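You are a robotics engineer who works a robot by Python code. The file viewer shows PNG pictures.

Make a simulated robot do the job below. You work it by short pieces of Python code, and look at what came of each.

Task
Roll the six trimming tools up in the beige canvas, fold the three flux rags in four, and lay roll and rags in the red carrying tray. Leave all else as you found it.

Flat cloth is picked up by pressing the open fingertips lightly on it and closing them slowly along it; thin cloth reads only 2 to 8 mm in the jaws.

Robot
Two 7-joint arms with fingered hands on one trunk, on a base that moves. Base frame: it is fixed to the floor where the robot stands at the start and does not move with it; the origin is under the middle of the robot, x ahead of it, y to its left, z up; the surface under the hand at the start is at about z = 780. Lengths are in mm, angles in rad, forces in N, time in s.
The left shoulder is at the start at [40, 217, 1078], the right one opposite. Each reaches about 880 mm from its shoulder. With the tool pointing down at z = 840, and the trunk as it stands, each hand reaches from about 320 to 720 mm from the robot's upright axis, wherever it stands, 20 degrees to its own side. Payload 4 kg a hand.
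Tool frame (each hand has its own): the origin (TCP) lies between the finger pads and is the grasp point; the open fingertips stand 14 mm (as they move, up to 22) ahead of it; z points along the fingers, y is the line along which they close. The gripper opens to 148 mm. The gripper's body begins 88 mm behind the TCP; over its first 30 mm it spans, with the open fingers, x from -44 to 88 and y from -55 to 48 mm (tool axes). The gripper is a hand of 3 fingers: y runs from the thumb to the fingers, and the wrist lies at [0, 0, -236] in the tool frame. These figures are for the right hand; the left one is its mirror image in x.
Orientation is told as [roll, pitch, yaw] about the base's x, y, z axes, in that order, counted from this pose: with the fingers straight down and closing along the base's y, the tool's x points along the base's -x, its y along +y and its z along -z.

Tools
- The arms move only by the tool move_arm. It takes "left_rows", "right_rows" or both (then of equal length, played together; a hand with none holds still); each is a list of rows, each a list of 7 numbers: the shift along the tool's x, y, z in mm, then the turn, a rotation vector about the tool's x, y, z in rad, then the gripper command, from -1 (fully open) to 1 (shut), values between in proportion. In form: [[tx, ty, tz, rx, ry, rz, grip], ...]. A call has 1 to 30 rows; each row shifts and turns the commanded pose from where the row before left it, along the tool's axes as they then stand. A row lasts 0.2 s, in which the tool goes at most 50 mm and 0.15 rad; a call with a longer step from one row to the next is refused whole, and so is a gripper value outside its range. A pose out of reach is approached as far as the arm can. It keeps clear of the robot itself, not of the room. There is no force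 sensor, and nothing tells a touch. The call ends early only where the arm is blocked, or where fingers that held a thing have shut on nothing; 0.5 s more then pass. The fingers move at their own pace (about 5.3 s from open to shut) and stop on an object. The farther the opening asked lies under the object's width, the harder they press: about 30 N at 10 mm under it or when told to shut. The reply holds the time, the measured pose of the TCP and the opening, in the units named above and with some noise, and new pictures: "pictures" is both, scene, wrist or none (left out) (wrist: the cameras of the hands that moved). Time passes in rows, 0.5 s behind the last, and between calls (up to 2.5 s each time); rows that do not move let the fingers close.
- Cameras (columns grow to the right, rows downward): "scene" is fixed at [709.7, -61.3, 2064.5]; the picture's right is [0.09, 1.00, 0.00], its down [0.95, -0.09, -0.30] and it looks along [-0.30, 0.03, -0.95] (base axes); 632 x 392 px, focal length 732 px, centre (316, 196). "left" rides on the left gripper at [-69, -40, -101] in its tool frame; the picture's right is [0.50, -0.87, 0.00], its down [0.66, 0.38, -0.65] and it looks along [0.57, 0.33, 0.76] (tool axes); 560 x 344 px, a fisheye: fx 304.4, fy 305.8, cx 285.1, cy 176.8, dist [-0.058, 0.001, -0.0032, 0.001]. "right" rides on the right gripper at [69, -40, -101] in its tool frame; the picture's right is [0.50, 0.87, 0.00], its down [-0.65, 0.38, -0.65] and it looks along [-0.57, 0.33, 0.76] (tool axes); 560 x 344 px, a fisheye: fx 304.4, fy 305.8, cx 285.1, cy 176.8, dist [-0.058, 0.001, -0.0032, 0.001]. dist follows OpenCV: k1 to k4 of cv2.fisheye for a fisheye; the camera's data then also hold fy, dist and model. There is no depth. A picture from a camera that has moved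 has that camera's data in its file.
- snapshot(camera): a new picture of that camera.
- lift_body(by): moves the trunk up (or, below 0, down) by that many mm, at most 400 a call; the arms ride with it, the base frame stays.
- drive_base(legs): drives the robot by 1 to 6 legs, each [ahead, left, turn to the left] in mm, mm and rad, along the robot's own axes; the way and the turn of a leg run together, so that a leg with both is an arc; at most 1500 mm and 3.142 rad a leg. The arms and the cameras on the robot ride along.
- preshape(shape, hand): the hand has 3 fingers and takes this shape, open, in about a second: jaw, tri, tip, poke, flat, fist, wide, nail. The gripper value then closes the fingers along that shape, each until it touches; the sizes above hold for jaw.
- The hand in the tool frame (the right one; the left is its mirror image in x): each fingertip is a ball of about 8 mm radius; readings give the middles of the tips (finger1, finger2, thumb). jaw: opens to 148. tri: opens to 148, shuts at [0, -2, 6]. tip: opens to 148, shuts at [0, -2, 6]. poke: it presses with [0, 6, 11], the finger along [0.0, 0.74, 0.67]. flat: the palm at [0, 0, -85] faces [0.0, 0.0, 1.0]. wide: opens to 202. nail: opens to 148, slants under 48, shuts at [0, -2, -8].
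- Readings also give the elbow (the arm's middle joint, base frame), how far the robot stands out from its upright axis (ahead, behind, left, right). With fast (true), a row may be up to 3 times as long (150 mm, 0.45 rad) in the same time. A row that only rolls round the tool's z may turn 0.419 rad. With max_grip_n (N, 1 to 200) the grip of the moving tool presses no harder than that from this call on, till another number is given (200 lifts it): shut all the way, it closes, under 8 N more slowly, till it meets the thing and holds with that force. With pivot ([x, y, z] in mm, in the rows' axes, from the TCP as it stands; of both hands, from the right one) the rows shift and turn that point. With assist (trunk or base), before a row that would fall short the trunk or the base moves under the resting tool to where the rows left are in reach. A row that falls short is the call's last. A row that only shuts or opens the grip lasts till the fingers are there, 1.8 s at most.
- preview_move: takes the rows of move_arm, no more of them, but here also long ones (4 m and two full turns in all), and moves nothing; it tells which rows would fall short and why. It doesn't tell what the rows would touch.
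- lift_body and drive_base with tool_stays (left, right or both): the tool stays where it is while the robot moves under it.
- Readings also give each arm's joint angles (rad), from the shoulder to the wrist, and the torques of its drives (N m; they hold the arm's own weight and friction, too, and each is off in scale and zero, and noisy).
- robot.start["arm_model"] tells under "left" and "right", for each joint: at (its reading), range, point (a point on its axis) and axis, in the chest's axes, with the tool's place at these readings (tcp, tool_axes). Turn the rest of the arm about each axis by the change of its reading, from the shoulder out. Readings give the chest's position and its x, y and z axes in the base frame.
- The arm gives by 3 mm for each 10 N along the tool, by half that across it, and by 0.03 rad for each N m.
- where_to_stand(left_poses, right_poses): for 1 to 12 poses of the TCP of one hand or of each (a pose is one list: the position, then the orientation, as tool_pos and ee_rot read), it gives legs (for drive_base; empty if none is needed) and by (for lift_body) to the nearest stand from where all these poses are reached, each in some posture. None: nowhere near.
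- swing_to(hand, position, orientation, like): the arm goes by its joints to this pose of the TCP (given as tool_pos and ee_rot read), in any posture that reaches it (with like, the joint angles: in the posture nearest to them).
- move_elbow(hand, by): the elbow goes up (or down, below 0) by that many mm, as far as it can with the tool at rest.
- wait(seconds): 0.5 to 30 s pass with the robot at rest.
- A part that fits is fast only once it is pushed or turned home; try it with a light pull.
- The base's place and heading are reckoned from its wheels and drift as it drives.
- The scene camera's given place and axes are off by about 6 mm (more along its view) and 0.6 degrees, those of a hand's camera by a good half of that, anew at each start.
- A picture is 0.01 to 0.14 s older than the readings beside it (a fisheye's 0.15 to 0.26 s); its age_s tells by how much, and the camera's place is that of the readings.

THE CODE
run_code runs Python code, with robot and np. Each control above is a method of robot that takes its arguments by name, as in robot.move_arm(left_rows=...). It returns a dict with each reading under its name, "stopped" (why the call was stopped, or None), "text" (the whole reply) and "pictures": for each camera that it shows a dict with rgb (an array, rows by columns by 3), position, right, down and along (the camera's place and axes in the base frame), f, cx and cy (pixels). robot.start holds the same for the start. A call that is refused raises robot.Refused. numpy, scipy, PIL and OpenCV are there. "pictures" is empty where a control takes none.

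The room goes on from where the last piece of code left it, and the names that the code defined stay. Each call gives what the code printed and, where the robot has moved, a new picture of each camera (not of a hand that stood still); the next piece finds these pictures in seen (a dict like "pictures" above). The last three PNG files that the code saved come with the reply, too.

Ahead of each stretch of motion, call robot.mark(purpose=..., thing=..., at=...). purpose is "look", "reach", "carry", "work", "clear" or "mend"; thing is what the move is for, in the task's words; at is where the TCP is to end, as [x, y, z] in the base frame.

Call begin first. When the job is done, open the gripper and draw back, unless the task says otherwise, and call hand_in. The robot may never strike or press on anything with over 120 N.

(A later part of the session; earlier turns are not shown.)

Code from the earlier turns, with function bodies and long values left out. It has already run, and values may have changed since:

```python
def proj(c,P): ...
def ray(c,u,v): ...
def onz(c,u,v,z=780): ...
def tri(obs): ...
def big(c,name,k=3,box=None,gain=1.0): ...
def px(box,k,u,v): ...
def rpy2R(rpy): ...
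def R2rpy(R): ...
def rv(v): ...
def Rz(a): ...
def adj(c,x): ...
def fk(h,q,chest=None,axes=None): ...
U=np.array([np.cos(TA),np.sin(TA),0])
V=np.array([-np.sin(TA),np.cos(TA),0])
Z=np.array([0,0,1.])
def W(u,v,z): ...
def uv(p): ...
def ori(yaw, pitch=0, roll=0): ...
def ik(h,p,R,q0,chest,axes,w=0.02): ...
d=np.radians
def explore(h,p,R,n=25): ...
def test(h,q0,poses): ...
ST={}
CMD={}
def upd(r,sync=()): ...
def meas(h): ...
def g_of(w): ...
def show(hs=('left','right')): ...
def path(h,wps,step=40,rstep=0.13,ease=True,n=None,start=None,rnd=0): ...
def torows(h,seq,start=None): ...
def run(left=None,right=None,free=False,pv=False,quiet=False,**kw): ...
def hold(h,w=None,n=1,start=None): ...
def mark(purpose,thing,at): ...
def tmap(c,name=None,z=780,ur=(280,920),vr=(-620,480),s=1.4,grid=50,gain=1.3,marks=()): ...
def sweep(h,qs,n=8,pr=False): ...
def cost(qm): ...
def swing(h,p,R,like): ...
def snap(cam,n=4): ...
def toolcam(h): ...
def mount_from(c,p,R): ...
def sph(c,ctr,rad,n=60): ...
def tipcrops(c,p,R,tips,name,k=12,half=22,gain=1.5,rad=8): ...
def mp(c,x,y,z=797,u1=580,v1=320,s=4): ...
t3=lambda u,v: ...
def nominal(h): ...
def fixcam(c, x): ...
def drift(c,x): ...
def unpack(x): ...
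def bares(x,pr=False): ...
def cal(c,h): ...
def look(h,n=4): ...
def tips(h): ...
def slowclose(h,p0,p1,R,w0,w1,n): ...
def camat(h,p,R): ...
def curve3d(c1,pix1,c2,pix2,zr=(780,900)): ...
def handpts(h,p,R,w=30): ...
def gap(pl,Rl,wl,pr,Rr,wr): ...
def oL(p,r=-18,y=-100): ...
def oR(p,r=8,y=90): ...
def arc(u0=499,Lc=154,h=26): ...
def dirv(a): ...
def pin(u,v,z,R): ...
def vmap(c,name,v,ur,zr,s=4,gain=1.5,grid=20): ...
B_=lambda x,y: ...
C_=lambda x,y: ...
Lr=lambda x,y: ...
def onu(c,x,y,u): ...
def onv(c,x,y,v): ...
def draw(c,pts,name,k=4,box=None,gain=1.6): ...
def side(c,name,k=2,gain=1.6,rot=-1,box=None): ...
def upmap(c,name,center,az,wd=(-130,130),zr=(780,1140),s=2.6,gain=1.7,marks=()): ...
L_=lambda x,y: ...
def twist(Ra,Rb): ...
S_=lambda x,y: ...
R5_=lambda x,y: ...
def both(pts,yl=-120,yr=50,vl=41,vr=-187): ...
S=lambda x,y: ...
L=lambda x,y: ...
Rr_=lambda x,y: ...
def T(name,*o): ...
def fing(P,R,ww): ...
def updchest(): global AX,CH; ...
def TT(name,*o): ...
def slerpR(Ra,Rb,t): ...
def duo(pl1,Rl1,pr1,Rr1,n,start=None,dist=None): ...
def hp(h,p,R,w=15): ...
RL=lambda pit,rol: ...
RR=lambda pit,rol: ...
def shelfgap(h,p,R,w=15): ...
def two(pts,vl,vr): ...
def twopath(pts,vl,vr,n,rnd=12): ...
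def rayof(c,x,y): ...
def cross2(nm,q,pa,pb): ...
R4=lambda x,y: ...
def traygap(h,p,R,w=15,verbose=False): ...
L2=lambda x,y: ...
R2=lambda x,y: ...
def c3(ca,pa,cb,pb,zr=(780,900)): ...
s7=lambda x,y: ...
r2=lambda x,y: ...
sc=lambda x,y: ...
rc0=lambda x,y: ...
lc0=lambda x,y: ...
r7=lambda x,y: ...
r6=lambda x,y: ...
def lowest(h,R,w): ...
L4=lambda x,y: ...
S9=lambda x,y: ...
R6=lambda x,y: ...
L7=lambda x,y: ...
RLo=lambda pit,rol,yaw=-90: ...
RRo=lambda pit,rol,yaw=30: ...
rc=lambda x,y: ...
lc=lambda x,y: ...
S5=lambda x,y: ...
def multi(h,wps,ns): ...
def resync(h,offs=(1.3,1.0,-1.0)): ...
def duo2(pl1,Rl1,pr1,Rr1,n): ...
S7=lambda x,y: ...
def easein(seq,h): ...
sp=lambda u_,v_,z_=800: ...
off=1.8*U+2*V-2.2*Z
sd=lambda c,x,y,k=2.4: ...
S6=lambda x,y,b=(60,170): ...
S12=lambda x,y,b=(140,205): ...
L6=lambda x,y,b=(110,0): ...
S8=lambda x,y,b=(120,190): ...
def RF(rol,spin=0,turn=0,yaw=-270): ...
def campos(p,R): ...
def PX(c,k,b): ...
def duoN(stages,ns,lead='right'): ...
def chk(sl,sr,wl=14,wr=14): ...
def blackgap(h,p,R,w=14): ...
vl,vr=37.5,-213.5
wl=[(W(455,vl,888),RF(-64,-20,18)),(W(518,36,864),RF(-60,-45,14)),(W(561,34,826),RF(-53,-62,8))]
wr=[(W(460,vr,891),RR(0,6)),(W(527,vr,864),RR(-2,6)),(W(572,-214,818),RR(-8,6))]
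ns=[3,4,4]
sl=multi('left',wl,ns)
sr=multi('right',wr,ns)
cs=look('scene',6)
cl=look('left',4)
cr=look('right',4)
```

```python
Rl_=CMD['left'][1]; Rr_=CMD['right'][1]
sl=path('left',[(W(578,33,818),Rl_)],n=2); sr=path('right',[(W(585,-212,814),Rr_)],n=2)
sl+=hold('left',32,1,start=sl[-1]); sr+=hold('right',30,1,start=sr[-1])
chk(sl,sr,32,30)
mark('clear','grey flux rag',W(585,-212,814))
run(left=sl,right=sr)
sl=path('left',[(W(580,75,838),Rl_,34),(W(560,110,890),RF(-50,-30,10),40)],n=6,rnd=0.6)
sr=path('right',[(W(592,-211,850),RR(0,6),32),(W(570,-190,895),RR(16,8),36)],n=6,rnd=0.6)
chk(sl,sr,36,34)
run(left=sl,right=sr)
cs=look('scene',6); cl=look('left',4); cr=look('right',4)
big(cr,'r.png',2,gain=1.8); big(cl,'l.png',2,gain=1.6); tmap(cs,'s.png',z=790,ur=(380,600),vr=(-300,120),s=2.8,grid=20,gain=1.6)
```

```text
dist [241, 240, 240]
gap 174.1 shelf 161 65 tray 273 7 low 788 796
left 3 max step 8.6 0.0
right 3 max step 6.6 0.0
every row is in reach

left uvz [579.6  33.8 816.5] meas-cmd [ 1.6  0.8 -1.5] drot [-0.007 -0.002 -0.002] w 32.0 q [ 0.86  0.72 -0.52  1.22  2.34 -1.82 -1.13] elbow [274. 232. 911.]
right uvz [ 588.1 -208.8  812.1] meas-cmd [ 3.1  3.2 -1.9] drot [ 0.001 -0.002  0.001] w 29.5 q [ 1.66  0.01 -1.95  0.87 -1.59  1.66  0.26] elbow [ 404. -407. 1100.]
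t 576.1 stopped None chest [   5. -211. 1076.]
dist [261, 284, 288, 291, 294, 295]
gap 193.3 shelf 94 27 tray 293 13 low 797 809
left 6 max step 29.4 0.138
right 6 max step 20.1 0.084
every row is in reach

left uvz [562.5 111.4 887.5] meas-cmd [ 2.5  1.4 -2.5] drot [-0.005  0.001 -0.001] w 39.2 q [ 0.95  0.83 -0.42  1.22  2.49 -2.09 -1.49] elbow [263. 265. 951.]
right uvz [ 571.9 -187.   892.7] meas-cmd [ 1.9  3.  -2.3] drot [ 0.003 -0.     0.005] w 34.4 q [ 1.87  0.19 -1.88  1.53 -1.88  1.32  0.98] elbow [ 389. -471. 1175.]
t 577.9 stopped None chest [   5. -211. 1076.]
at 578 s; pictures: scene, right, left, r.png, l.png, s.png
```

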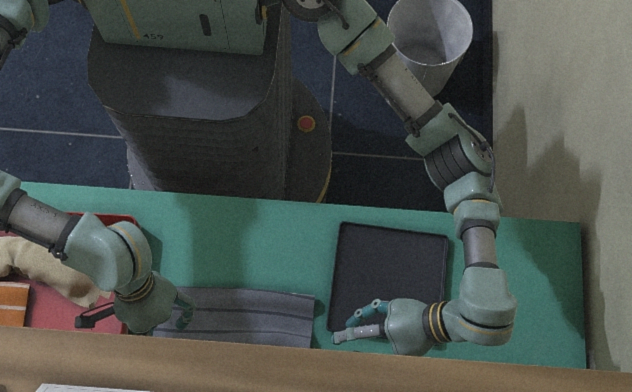

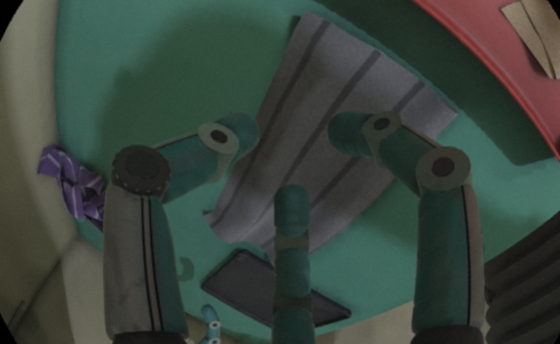

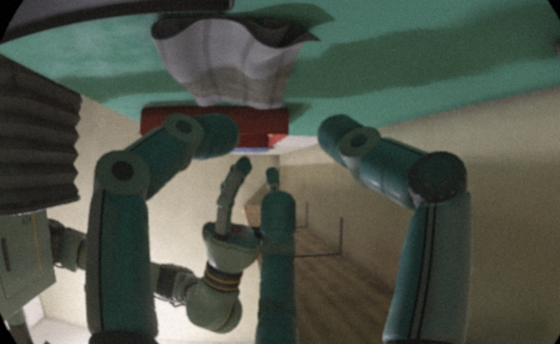

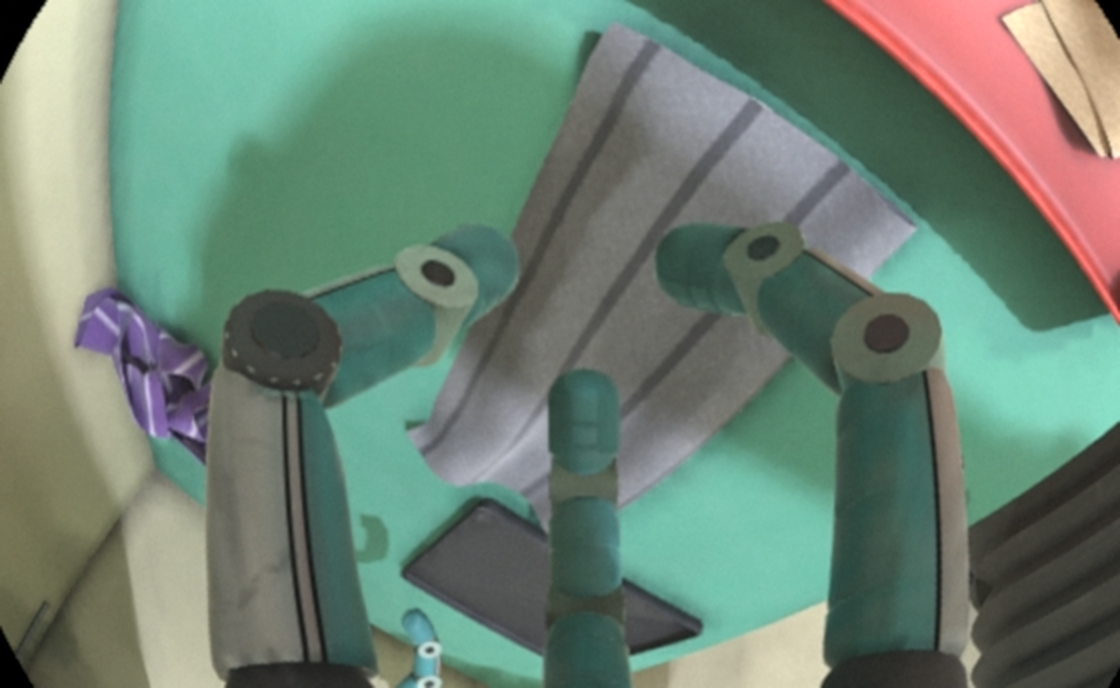

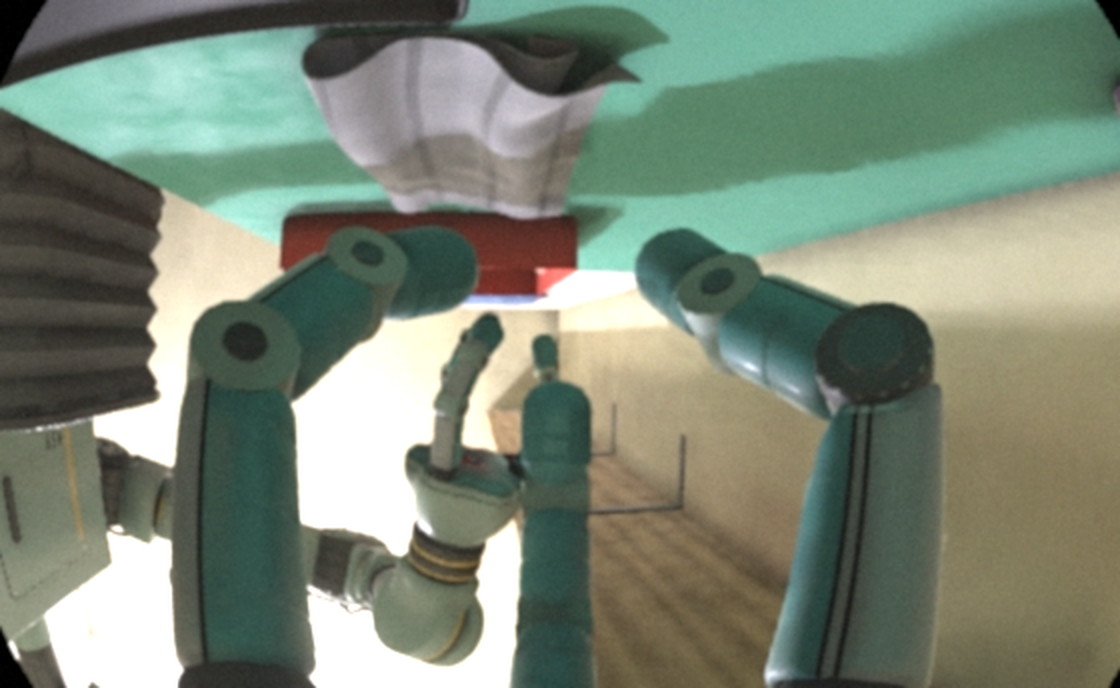

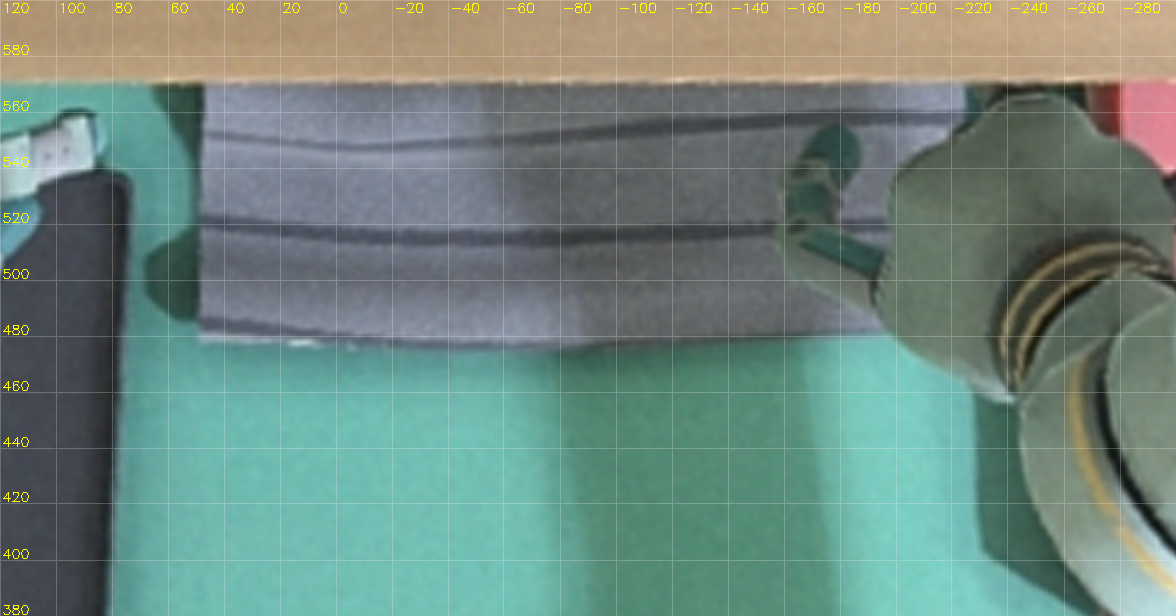

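```python
Rp=RR(0,3); pA=W(480,33,797)-off
sr=path('right',[(W(515,-50,880),RR(6,5),42),(W(482,28,845)-off,Rp,42),(pA+20*Z,Rp,42)],n=16,rnd=1)
sl=path('left',[(W(545,135,910),RLo(12,-48,-215),50),(W(525,140,915),RL(14,-50),60)],n=16,rnd=0.5)
chk(sl,sr,55,42); print([blackgap('right',a[0]+off,a[1],42) for a in sr[-4:]],blackgap('right',pA+off,Rp,42))
test('left',ST['left_joint angles'],[('a',W(545,135,910),RLo(12,-48,-215)),('b',W(525,140,915),RL(14,-50)),('c',W(520,-50,890),RL(5,-70))])
test('right',ST['right_joint angles'],[('a',pA,Rp),('b',W(535,-96,1005),RR(18,32))])
```

```text
dist [290, 281, 272, 261, 246, 230, 215, 200, 186, 174, 162, 153, 147, 143, 147, 151]
gap 37.6 shelf 94 58 tray 354 71 low 866 803
left 16 max step 10.6 0.098
right 16 max step 18.0 0.022
right hand would fall short: row 14, 15 (row 14: joint 2 at its end (1 is at the shoulder); short by 18.0 mm and 0.017 rad; no clear posture reaches the last pose from here; it does with the base 100.0 mm ahead and 0.0 to the left; it does with the tool turned by [0.262, -0.035, 0.0] rad about the base axes; with assist the robot looks for a place from which the rows are in reach)

[53, 39, 23, 15] 5
a                      [ 0.93  0.95 -0.46  1.32  2.48 -1.97 -1.19] err 0.0 0.0 elbow [235. 295. 965.] wrist [ 496.  306. 1064.]
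b                      [ 0.95  1.12 -0.67  1.43  2.56 -1.69 -0.22] err 0.0 0.0 elbow [197. 326. 993.] wrist [ 468.  315. 1062.]
c                      [ 0.8   0.83 -0.66  1.57  2.52 -1.4  -0.22] err 0.0 0.0 elbow [242. 264. 913.] wrist [500. 171. 970.]
a                      [ 1.47 -0.39 -1.58  0.9  -2.18  1.72  0.76] err 9.6 0.056 elbow [ 363. -260. 1046.] wrist [ 469.   -2. 1034.]
b                      [ 1.57  0.19 -1.19  1.63 -2.29  1.64  1.03] err 0.0 0.0 elbow [ 402. -467. 1092.] wrist [ 462. -215. 1195.]
at 578 s; pictures: scene
```

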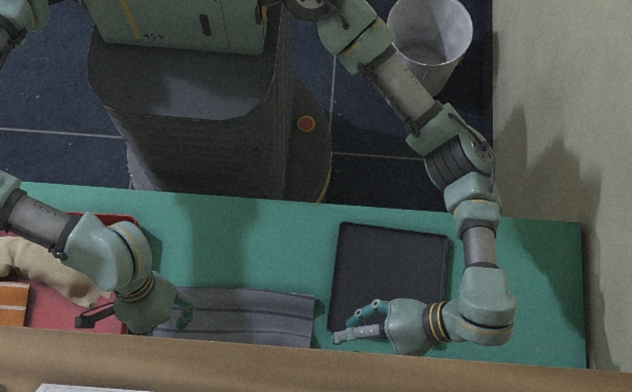

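```python
for rol in (-25,-35,-45):
  for z_ in (830,840,850):
    print(rol,z_,[ (v_,traygap('left',W(598,v_,z_),RL(-2,rol),14)[0],traygap('left',W(598,v_,z_),RL(-2,rol),30)[0]) for v_ in (-312,-320,-328)], traygap('left',W(430,-318,878),RL(0,rol))[0])
test('left',ST['left_joint angles'],[('a',W(530,0,900),RLo(8,-25,-210)),('b',W(486,-208,830),RL(0,0)),('c',W(486,-208,797),RL(0,0)),('d',W(535,-80,1000),RL(18,-32))])
test('right',ST['right_joint angles'],[('a',W(540,-300,910),RR(10,35)),('b',W(520,-330,920),RR(10,50)),('c',W(520,-120,885),RR(5,70))])
for rol in (10,14,18):
  test('right',ST['right_joint angles'],[(f'lv {rol}',W(480,33,799),RR(0,rol)),(f'lv {rol} p8',W(480,33,799),RR(8,rol))])
```

```text
-25 830 [(-312, 0, -2), (-320, 2, -1), (-328, 6, 1)] 40
-25 840 [(-312, 7, 2), (-320, 11, 8), (-328, 13, 8)] 40
-25 850 [(-312, 15, 10), (-320, 20, 13), (-328, 20, 13)] 40
-35 830 [(-312, -7, -9), (-320, -4, -8), (-328, 0, -2)] 37
-35 840 [(-312, 3, 0), (-320, 4, 1), (-328, 9, 4)] 37
-35 850 [(-312, 12, 6), (-320, 14, 11), (-328, 17, 13)] 37
-45 830 [(-312, -10, -10), (-320, -9, -8), (-328, -10, -11)] 34
-45 840 [(-312, -4, -7), (-320, -2, -6), (-328, 0, -2)] 34
-45 850 [(-312, 6, 3), (-320, 7, 3), (-328, 10, 7)] 34
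a                      [ 1.14  0.78 -0.78  1.72  2.21 -2.05 -0.55] err 0.0 0.0 elbow [299. 247. 983.] wrist [ 497.   99. 1112.]
b                      [ 1.48  0.22 -1.48  1.59  2.16 -2.02  0.99] err 0.0 0.0 elbow [ 400.   57. 1047.] wrist [ 486. -208. 1066.]
c                      [ 1.41  0.22 -1.48  1.59  2.07 -1.99  0.97] err 0.0 0.0 elbow [ 397.   57. 1021.] wrist [ 486. -208. 1033.]
d                      [ 1.42  0.75 -0.96  1.86  2.11 -1.76  0.66] err 0.0 0.0 elbow [ 323.  237. 1050.] wrist [ 462.   39. 1190.]
a                      [ 1.68  0.74 -1.66  1.76 -1.6   1.09  0.7 ] err 0.0 0.0 elbow [ 325. -652. 1107.] wrist [ 499. -433. 1100.]
b                      [ 1.51  0.93 -1.51  1.81 -1.36  0.96  0.51] err 0.0 0.0 elbow [ 279. -702. 1066.] wrist [ 479. -508. 1069.]
c                      [ 1.22  0.5  -1.39  1.66 -1.29  0.59  0.59] err 0.0 0.0 elbow [ 352. -578.  968.] wrist [ 499. -341.  965.]
lv 10                  [ 1.54 -0.39 -1.72  0.86 -1.88  1.52  0.79] err 0.2 0.001 elbow [ 364. -260. 1064.] wrist [ 480.   -8. 1031.]
lv 10 p8               [ 1.56 -0.35 -1.75  1.05 -2.02  1.44  1.02] err 0.0 0.0 elbow [ 370. -273. 1070.] wrist [ 447.   -7. 1029.]
lv 14                  [ 1.58 -0.34 -1.8   0.96 -1.73  1.36  0.87] err 0.0 0.0 elbow [ 373. -278. 1075.] wrist [ 480.  -24. 1028.]
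lv 14 p8               [ 1.61 -0.31 -1.83  1.13 -1.88  1.27  1.12] err 0.0 0.0 elbow [ 377. -287. 1085.] wrist [ 447.  -23. 1026.]
lv 18                  [ 1.56 -0.28 -1.77  1.04 -1.74  1.28  0.92] err 0.0 0.0 elbow [ 380. -297. 1070.] wrist [ 480.  -40. 1023.]
lv 18 p8               [ 1.59 -0.26 -1.81  1.2  -1.9   1.2   1.18] err 0.0 0.0 elbow [ 383. -305. 1079.] wrist [ 447.  -39. 1021.]
at 578 s; pictures: none, as the robot has not moved
```

```python
Rp=RR(2,14); pA=W(481,33,800)-off
fing(pA+off,Rp,42)
sr=path('right',[(W(515,-50,880),RR(8,12),42),(W(482,24,845)-off,Rp,42),(pA+18*Z,Rp,42)],n=14,rnd=1)
sl=path('left',[(W(545,130,912),RLo(12,-48,-215),50),(W(525,135,915),RL(14,-50),60)],n=14,rnd=0.5)
chk(sl,sr,55,42); print([blackgap('right',a[0]+off,a[1],42) for a in sr[-4:]],blackgap('right',pA+off,Rp,42))
r=robot.preview_move(right_rows=torows('right',sr+path('right',[(pA-5*Z,Rp)],n=3,start=sr[-1]))); print(r['text'][:300])
```

```text
f1 [467.  10. 788.]
   f2 [467.  59. 800.]
   th [510.  34. 795.]
dist [288, 276, 265, 249, 231, 213, 196, 181, 166, 154, 146, 141, 142, 146]
gap 53.6 shelf 94 59 tray 354 72 low 867 799
left 14 max step 11.5 0.113
right 14 max step 20.5 0.026
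every row is in reach

[63, 47, 29, 20] 6
every row is in reach
right fingertips at the last pose, as now bent (base frame): [[464.0, -62.0, 784.0], [471.0, -19.0, 795.0], [506.0, -47.0, 791.0]]
at 578 s; pictures: scene
```

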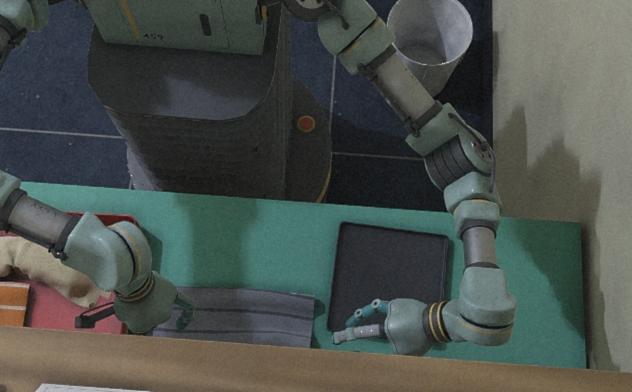

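```python
mark('reach','grey flux rag',pA)
run(left=sl,right=sr)
cs=look('scene',6); cl=look('left',4); cr=look('right',4); print(tips('right').round(0))
big(cr,'r.png',2,gain=1.8); big(cl,'l.png',2,gain=1.6); tmap(cs,'s.png',z=800,ur=(400,600),vr=(-100,140),s=4,grid=20,gain=1.6)
```

```text
left uvz [527.2 136.7 913.3] meas-cmd [ 2.2  1.7 -1.7] drot [-0.004  0.003 -0.005] w 58.7 q [ 0.96  1.13 -0.68  1.44  2.56 -1.67 -0.22] elbow [196. 325. 996.]
right uvz [480.9  33.9 818.3] meas-cmd [ 1.7  2.9 -1.9] drot [ 0.001 -0.002  0.001] w 41.0 q [ 1.64 -0.32 -1.8   1.04 -1.74  1.34  0.96] elbow [ 376. -287. 1094.]
t 581.3 stopped None chest [   4. -210. 1076.]
[[467.  11. 806.]
 [467.  61. 818.]
 [510.  35. 814.]]
at 581 s; pictures: scene, right, left, r.png, l.png, s.png
```

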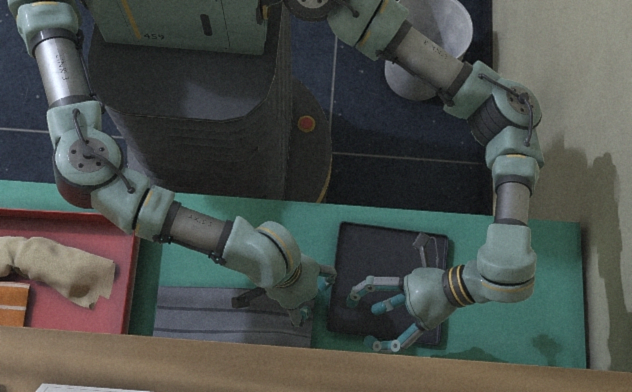

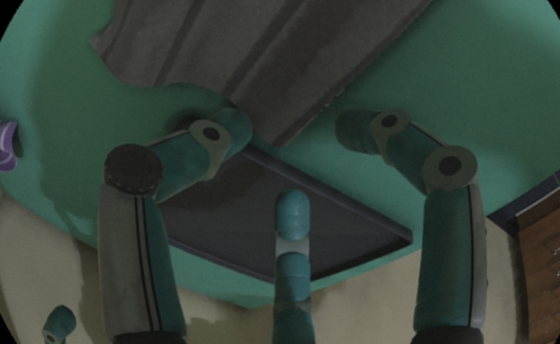

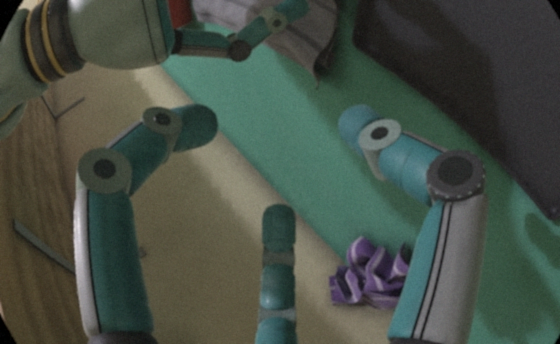

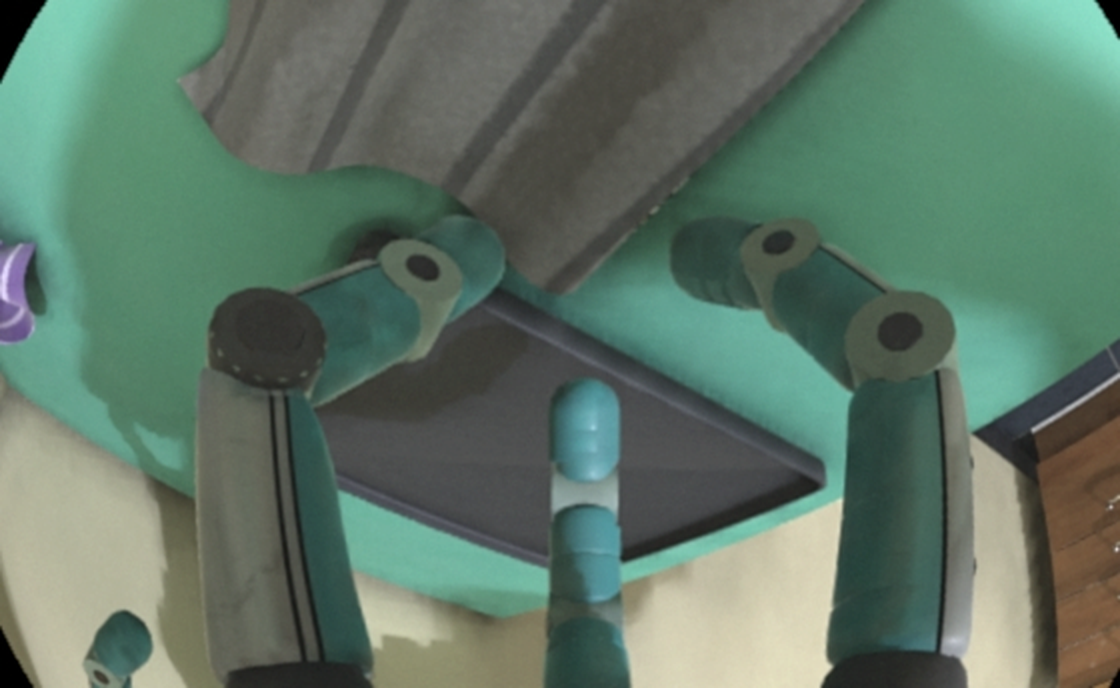

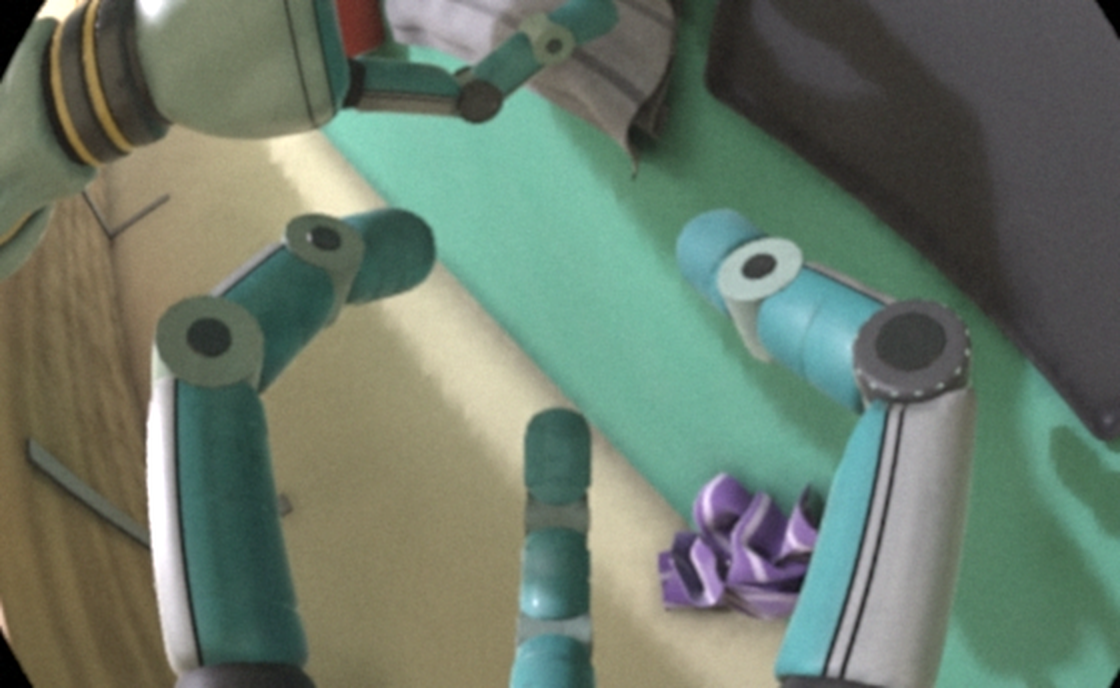

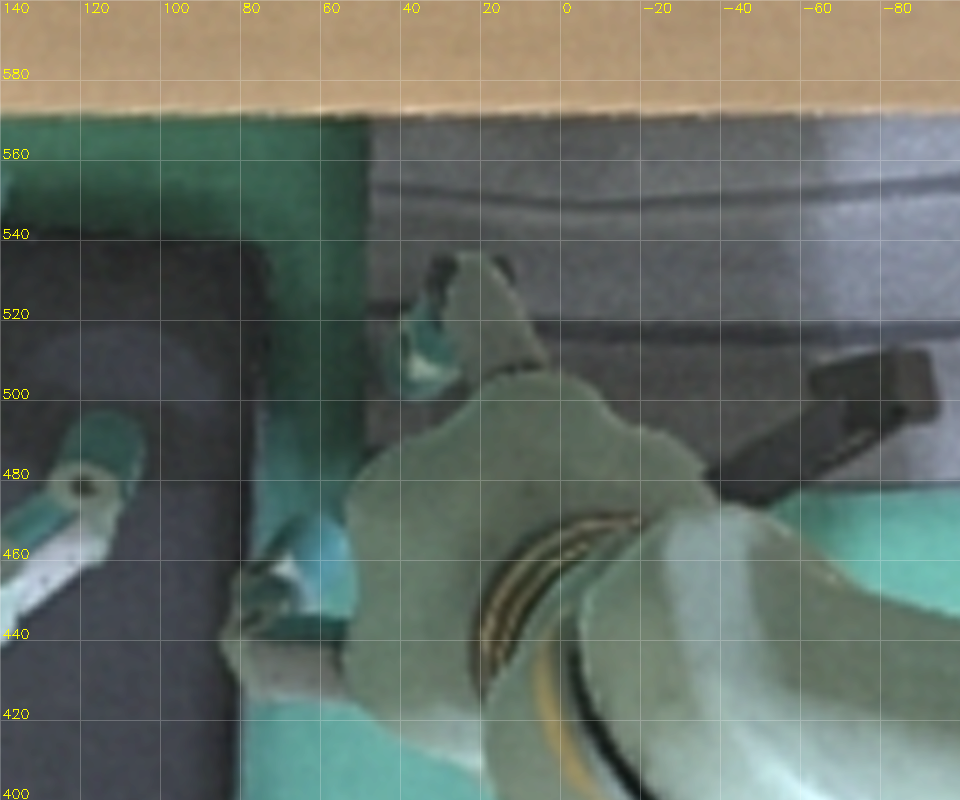

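```python
p0=W(482,31,801)-off; p1=W(483,31,796.5)-off
s=[(CMD['right'][0]+(p0-CMD['right'][0])*t,Rp,g_of(42)) for t in (0.45,0.85,1.0)]
s+=slowclose('right',p0,p1,Rp,42,8,7)+[(p1,Rp,1.0)]
run(right=s,max_grip_n=20)
print(ST['right_fingertips'])
s=path('right',[(p1+25*Z-4*V+5*U,Rp)],n=3)
run(right=s)
print(ST['right_fingertips'])
cr=look('right',4); big(cr,'r.png',2,gain=1.8)
```

```text
right uvz [483.2  31.3 797. ] meas-cmd [ 2.   2.3 -1.7] drot [ 0.001 -0.002  0.001] w 12.4 q [ 1.6  -0.32 -1.82  1.03 -1.76  1.32  0.96] elbow [ 376. -287. 1080.]
t 584.9 stopped None chest [   4. -210. 1076.]
[[6.1, 4.9, 2.9], [-4.9, 4.4, 2.6], [-0.5, -10.2, 4.6]]
right uvz [488.1  27.5 821.6] meas-cmd [ 1.9  2.5 -2.1] drot [ 0.001 -0.002  0.001] w 12.4 q [ 1.65 -0.31 -1.8   1.04 -1.74  1.35  0.93] elbow [ 378. -291. 1096.]
t 586.0 stopped None chest [   4. -210. 1076.]
[[6.1, 4.9, 2.9], [-4.9, 4.4, 2.6], [-0.5, -10.2, 4.6]]
at 586 s; pictures: scene, right, r.png
```

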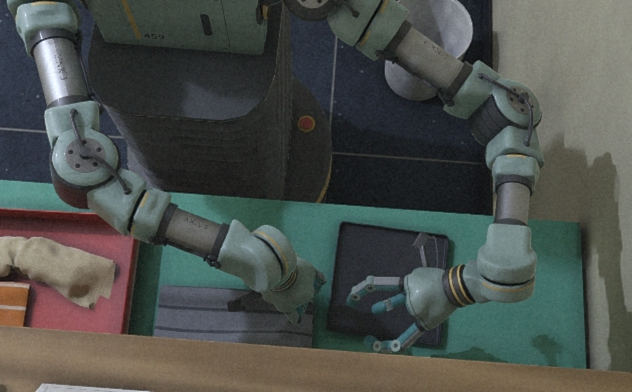

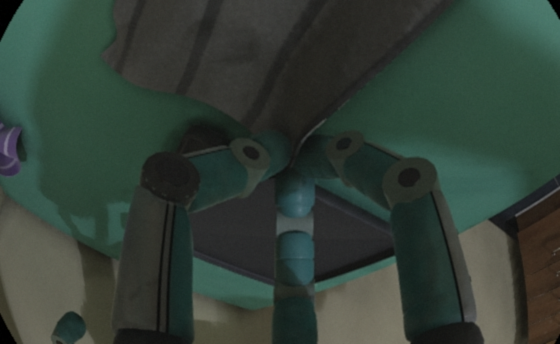

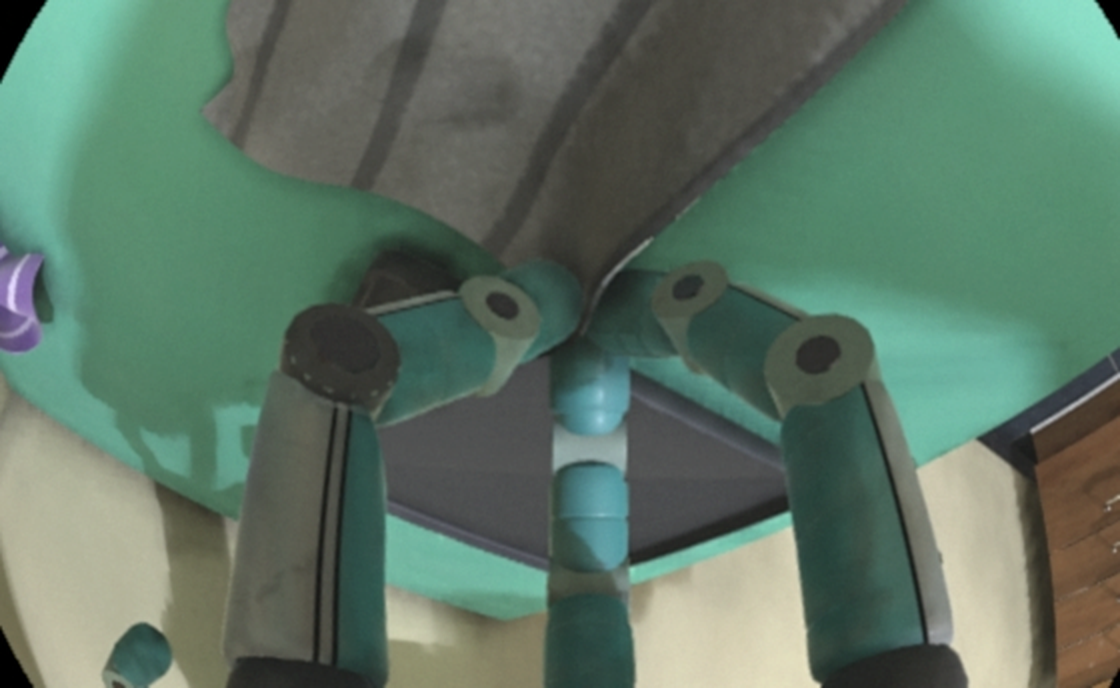

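```python
sr=path('right',[(W(510,0,890),RR(8,22)),(W(528,-50,960),RR(14,33)),(W(532,-100,1008),RR(18,42))],n=11,rnd=0.8)
sl=hold('left',60,3)+path('left',[(W(520,55,912),RL(10,-60),62)],n=8)
chk(sl,sr,60,14); print([blackgap('left',a[0],a[1],62) for a in sl])
mark('work','grey flux rag',W(532,-100,1008))
run(left=sl,right=sr)
print(ST['right_fingertips'])
```

```text
dist [140, 134, 132, 130, 128, 130, 136, 145, 156, 169, 175]
gap 60.9 shelf 119 80 tray 306 188 low 870 816
left 11 max step 11.5 0.027
right 11 max step 23.2 0.058
every row is in reach

[81, 81, 81, 81, 80, 80, 79, 78, 78, 77, 77]
left uvz [522.2  56.9 910.8] meas-cmd [ 2.2  1.9 -1.2] drot [-0.007 -0.001 -0.007] w 60.5 q [ 0.88  1.04 -0.66  1.54  2.6  -1.54 -0.22] elbow [210. 309. 967.]
right uvz [ 533.3  -98.  1006.2] meas-cmd [ 1.3  2.  -1.8] drot [0.    0.002 0.007] w 12.4 q [ 1.79  0.33 -1.56  1.74 -1.89  1.02  1.35] elbow [ 386. -520. 1156.]
t 588.9 stopped None chest [   4. -211. 1077.]
[[6.1, 4.9, 2.9], [-4.9, 4.4, 2.6], [-0.5, -10.2, 4.6]]
at 589 s; pictures: scene, right, left
```

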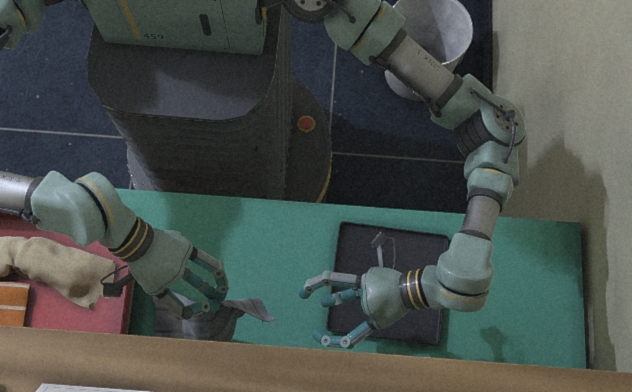

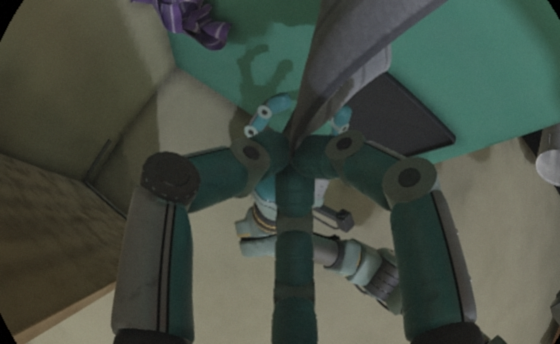

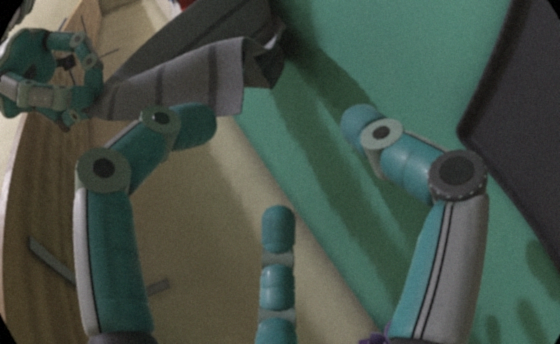

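```python
cs=look('scene',6); cl=look('left',4); cr=look('right',4)
big(cr,'r.png',2,gain=1.6); big(cl,'l.png',2,gain=1.8); big(cs,'s.png',7,box=(160,220,330,350),gain=1.7)
```

```text
at 590 s; pictures: r.png, l.png, s.png
```

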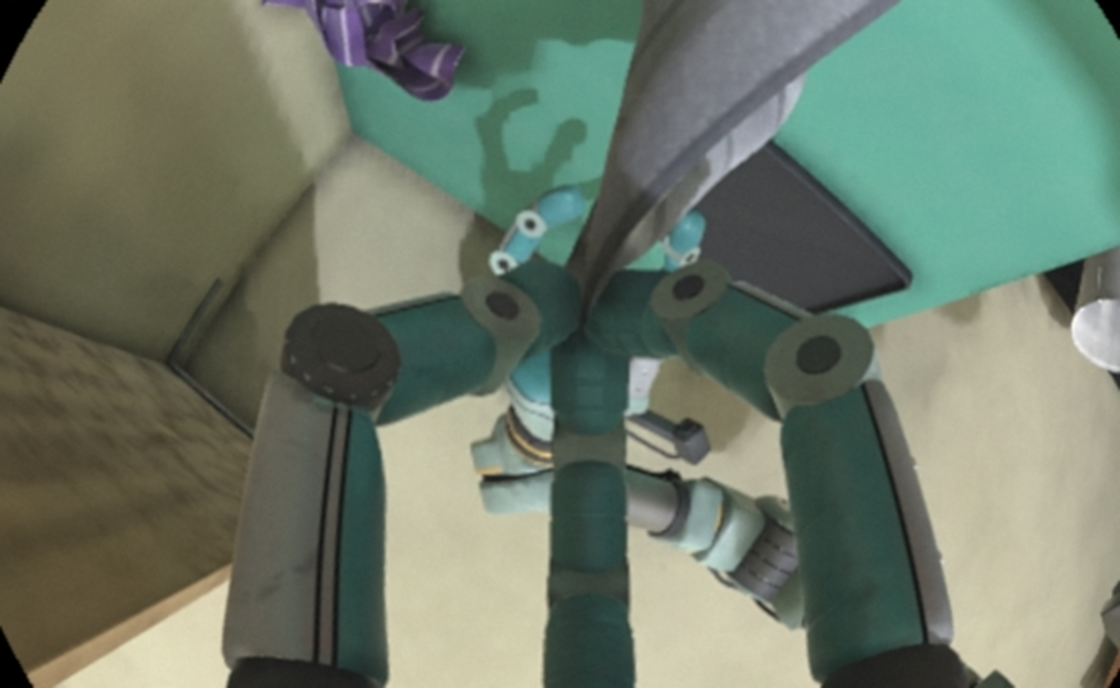

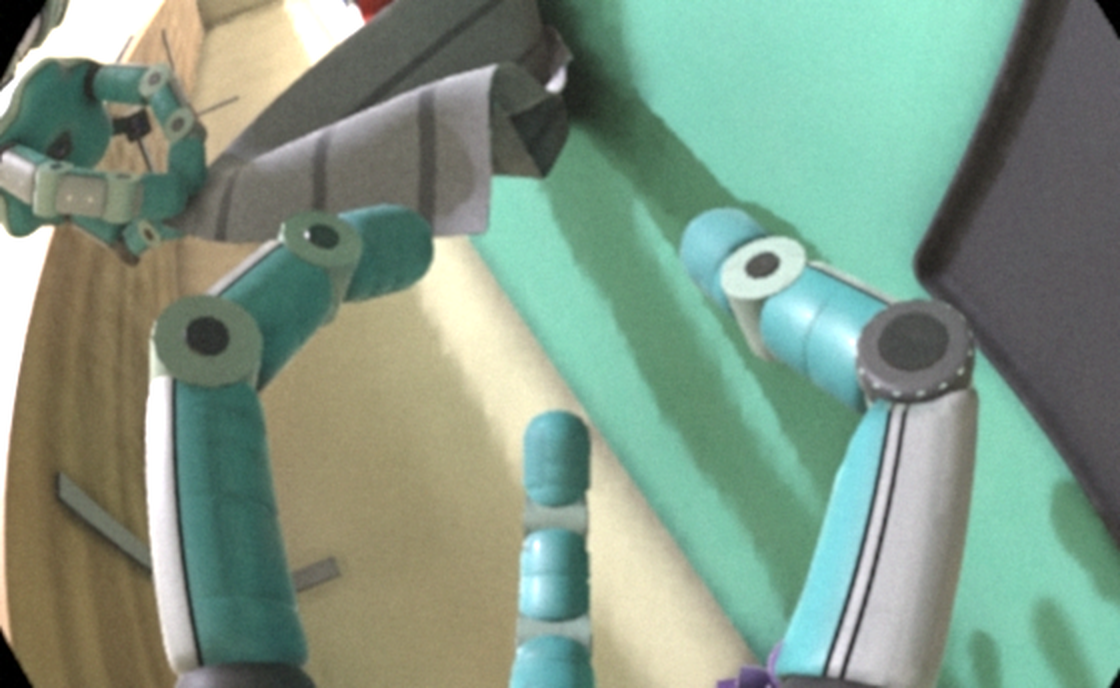

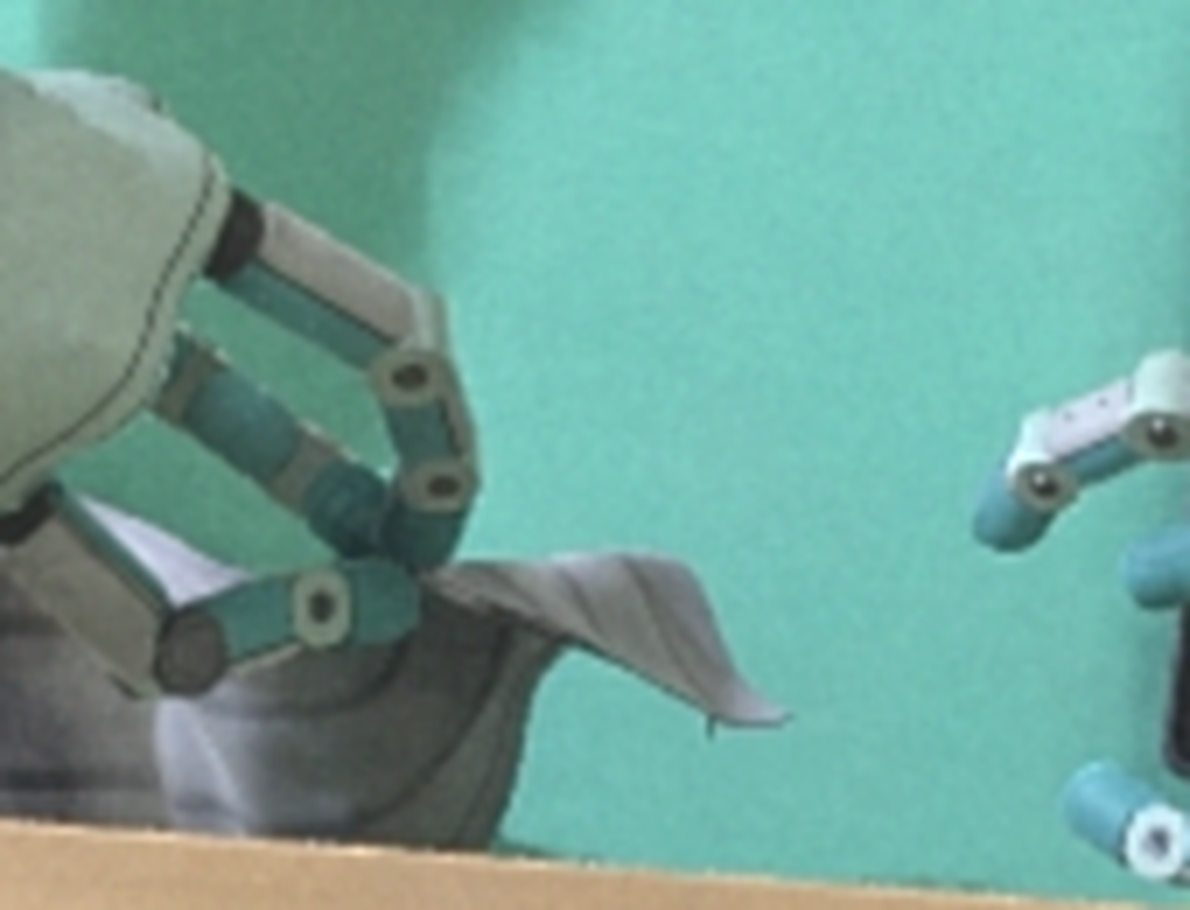

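```python
cs=look('scene',10); cl=look('left',8)
big(cl,'l.png',6,box=(120,0,310,140),gain=2.1); big(cs,'s.png',15,box=(210,285,285,345),gain=2.0)
a_=lc; b_=PX(cs,7,(160,220))
TT('near corner',a_(487,233),b_(795,717))
TT('other?',a_(545,178),b_(710,740))
TT('other?b',a_(487,178),b_(710,740))
TT('bulge',a_(495,66),b_(680,560))
TT('stripe3 hem',a_(427,228),b_(715,705))
```

```text
near corner [546.6 -12.4 899. ] [0.4 0.4]
other? [548.8 -33.6 867.1] [0.2 0.2]
other?b [547.7 -35.  887.1] [4.5 4.5]
bulge [507.2 -44.9 878.1] [2.1 2.1]
stripe3 hem [548.2 -29.  914.6] [1.4 1.4]
at 590 s; pictures: l.png, s.png
```

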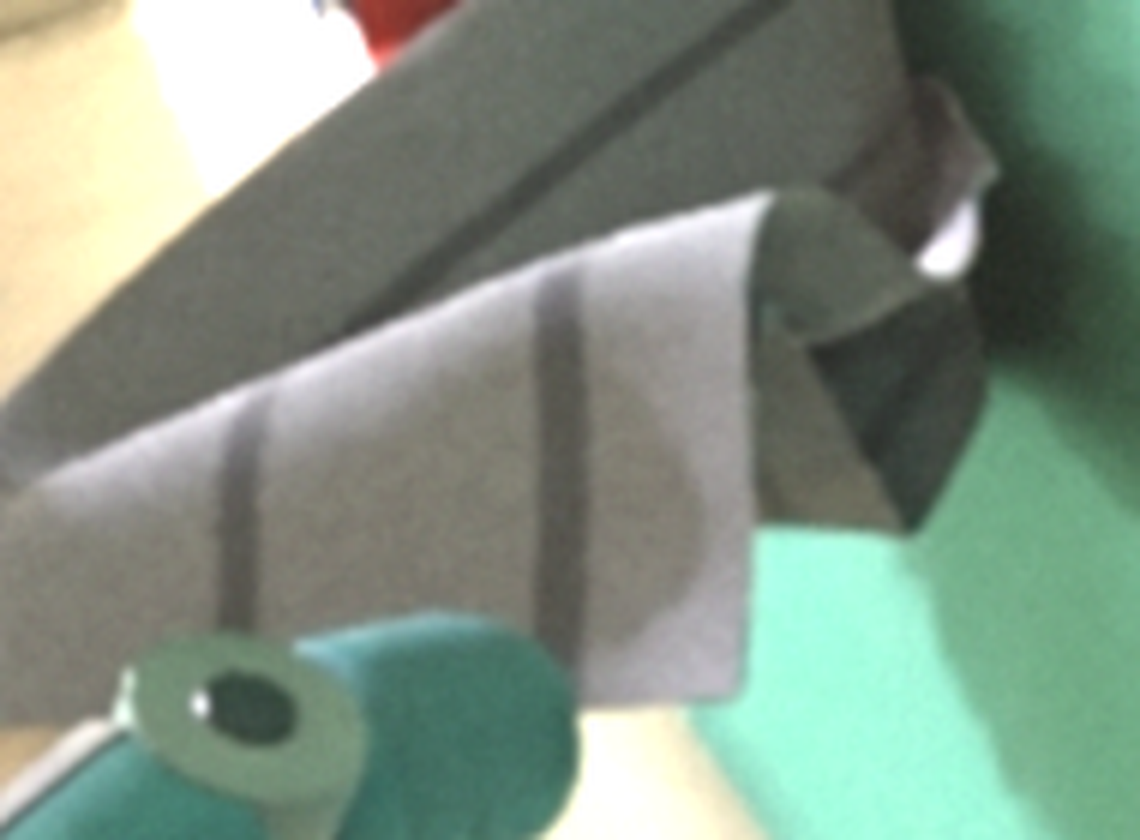

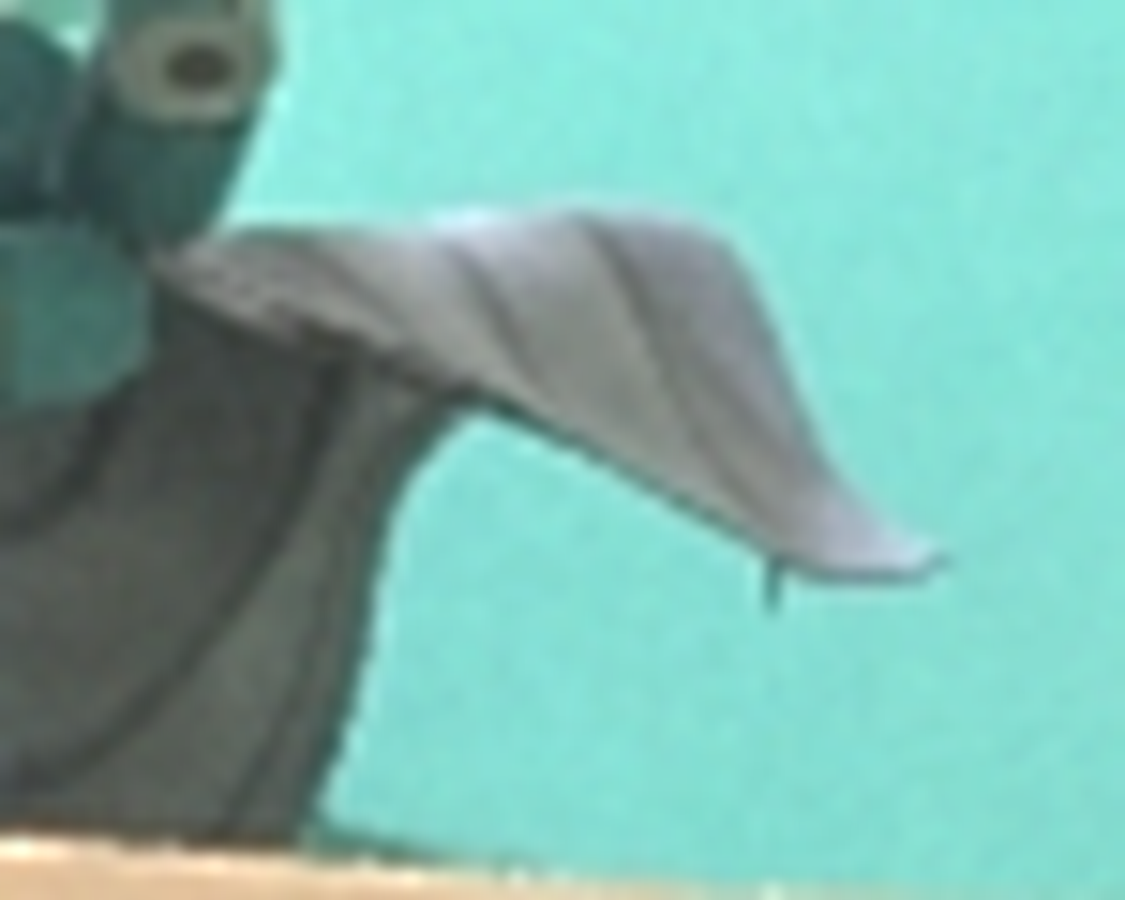

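```python
Rn=ori(d(130),d(10),d(45)); pn=W(470,-108,1018)
sr=path('right',[(pn,Rn)],n=7); sl=path('left',[(W(478,50,915),RL(4,-64),62)],n=7)
chk(sl,sr,62,14); print([blackgap('left',a[0],a[1],62) for a in sl])
mark('work','grey flux rag',pn)
run(left=sl,right=sr)
print(ST['right_fingertips'])
```

```text
dist [175, 176, 177, 177, 178, 179, 180]
gap 121.4 shelf 136 92 tray 306 195 low 869 985
left 7 max step 7.1 0.021
right 7 max step 10.6 0.117
every row is in reach

[78, 78, 79, 80, 80, 81, 81]
left uvz [479.8  51.9 913.5] meas-cmd [ 1.8  1.9 -1.5] drot [-0.006  0.003 -0.003] w 60.5 q [ 0.81  1.09 -0.64  1.59  2.75 -1.59 -0.24] elbow [191. 319. 967.]
right uvz [ 472.2 -106.2 1016.2] meas-cmd [ 2.2  1.8 -1.8] drot [-0.    -0.001 -0.   ] w 12.4 q [ 1.81  0.4  -1.54  1.89 -1.74  0.97  0.68] elbow [ 376. -546. 1162.]
t 592.1 stopped None chest [   4. -211. 1077.]
[[6.1, 4.9, 2.9], [-4.9, 4.4, 2.6], [-0.5, -10.2, 4.6]]
at 592 s; pictures: scene, right, left
```

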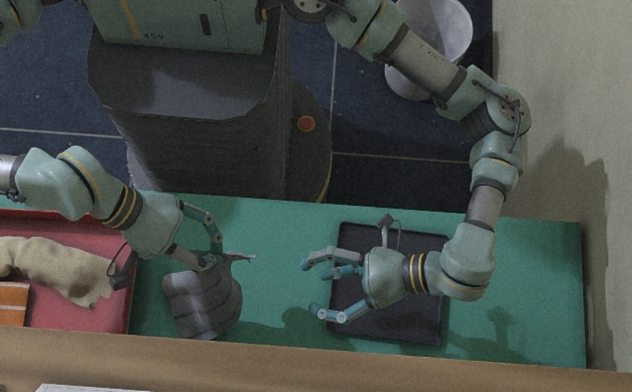

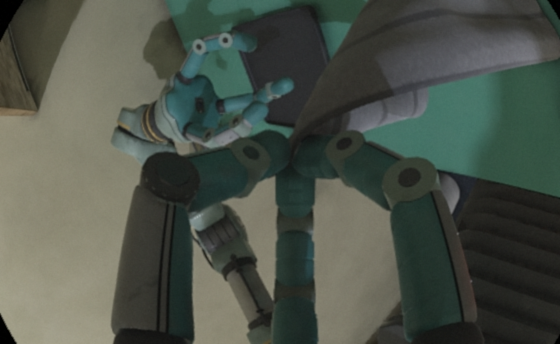

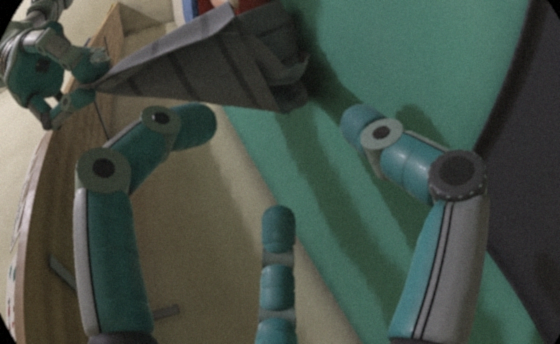

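```python
cs=look('scene',10); cl=look('left',8); cr=look('right',4)
big(cr,'r.png',2,gain=1.6); big(cl,'l.png',5,box=(90,0,330,170),gain=2.1); big(cs,'s.png',10,box=(180,240,300,335),gain=1.9)
```

```text
at 593 s; pictures: r.png, l.png, s.png
```

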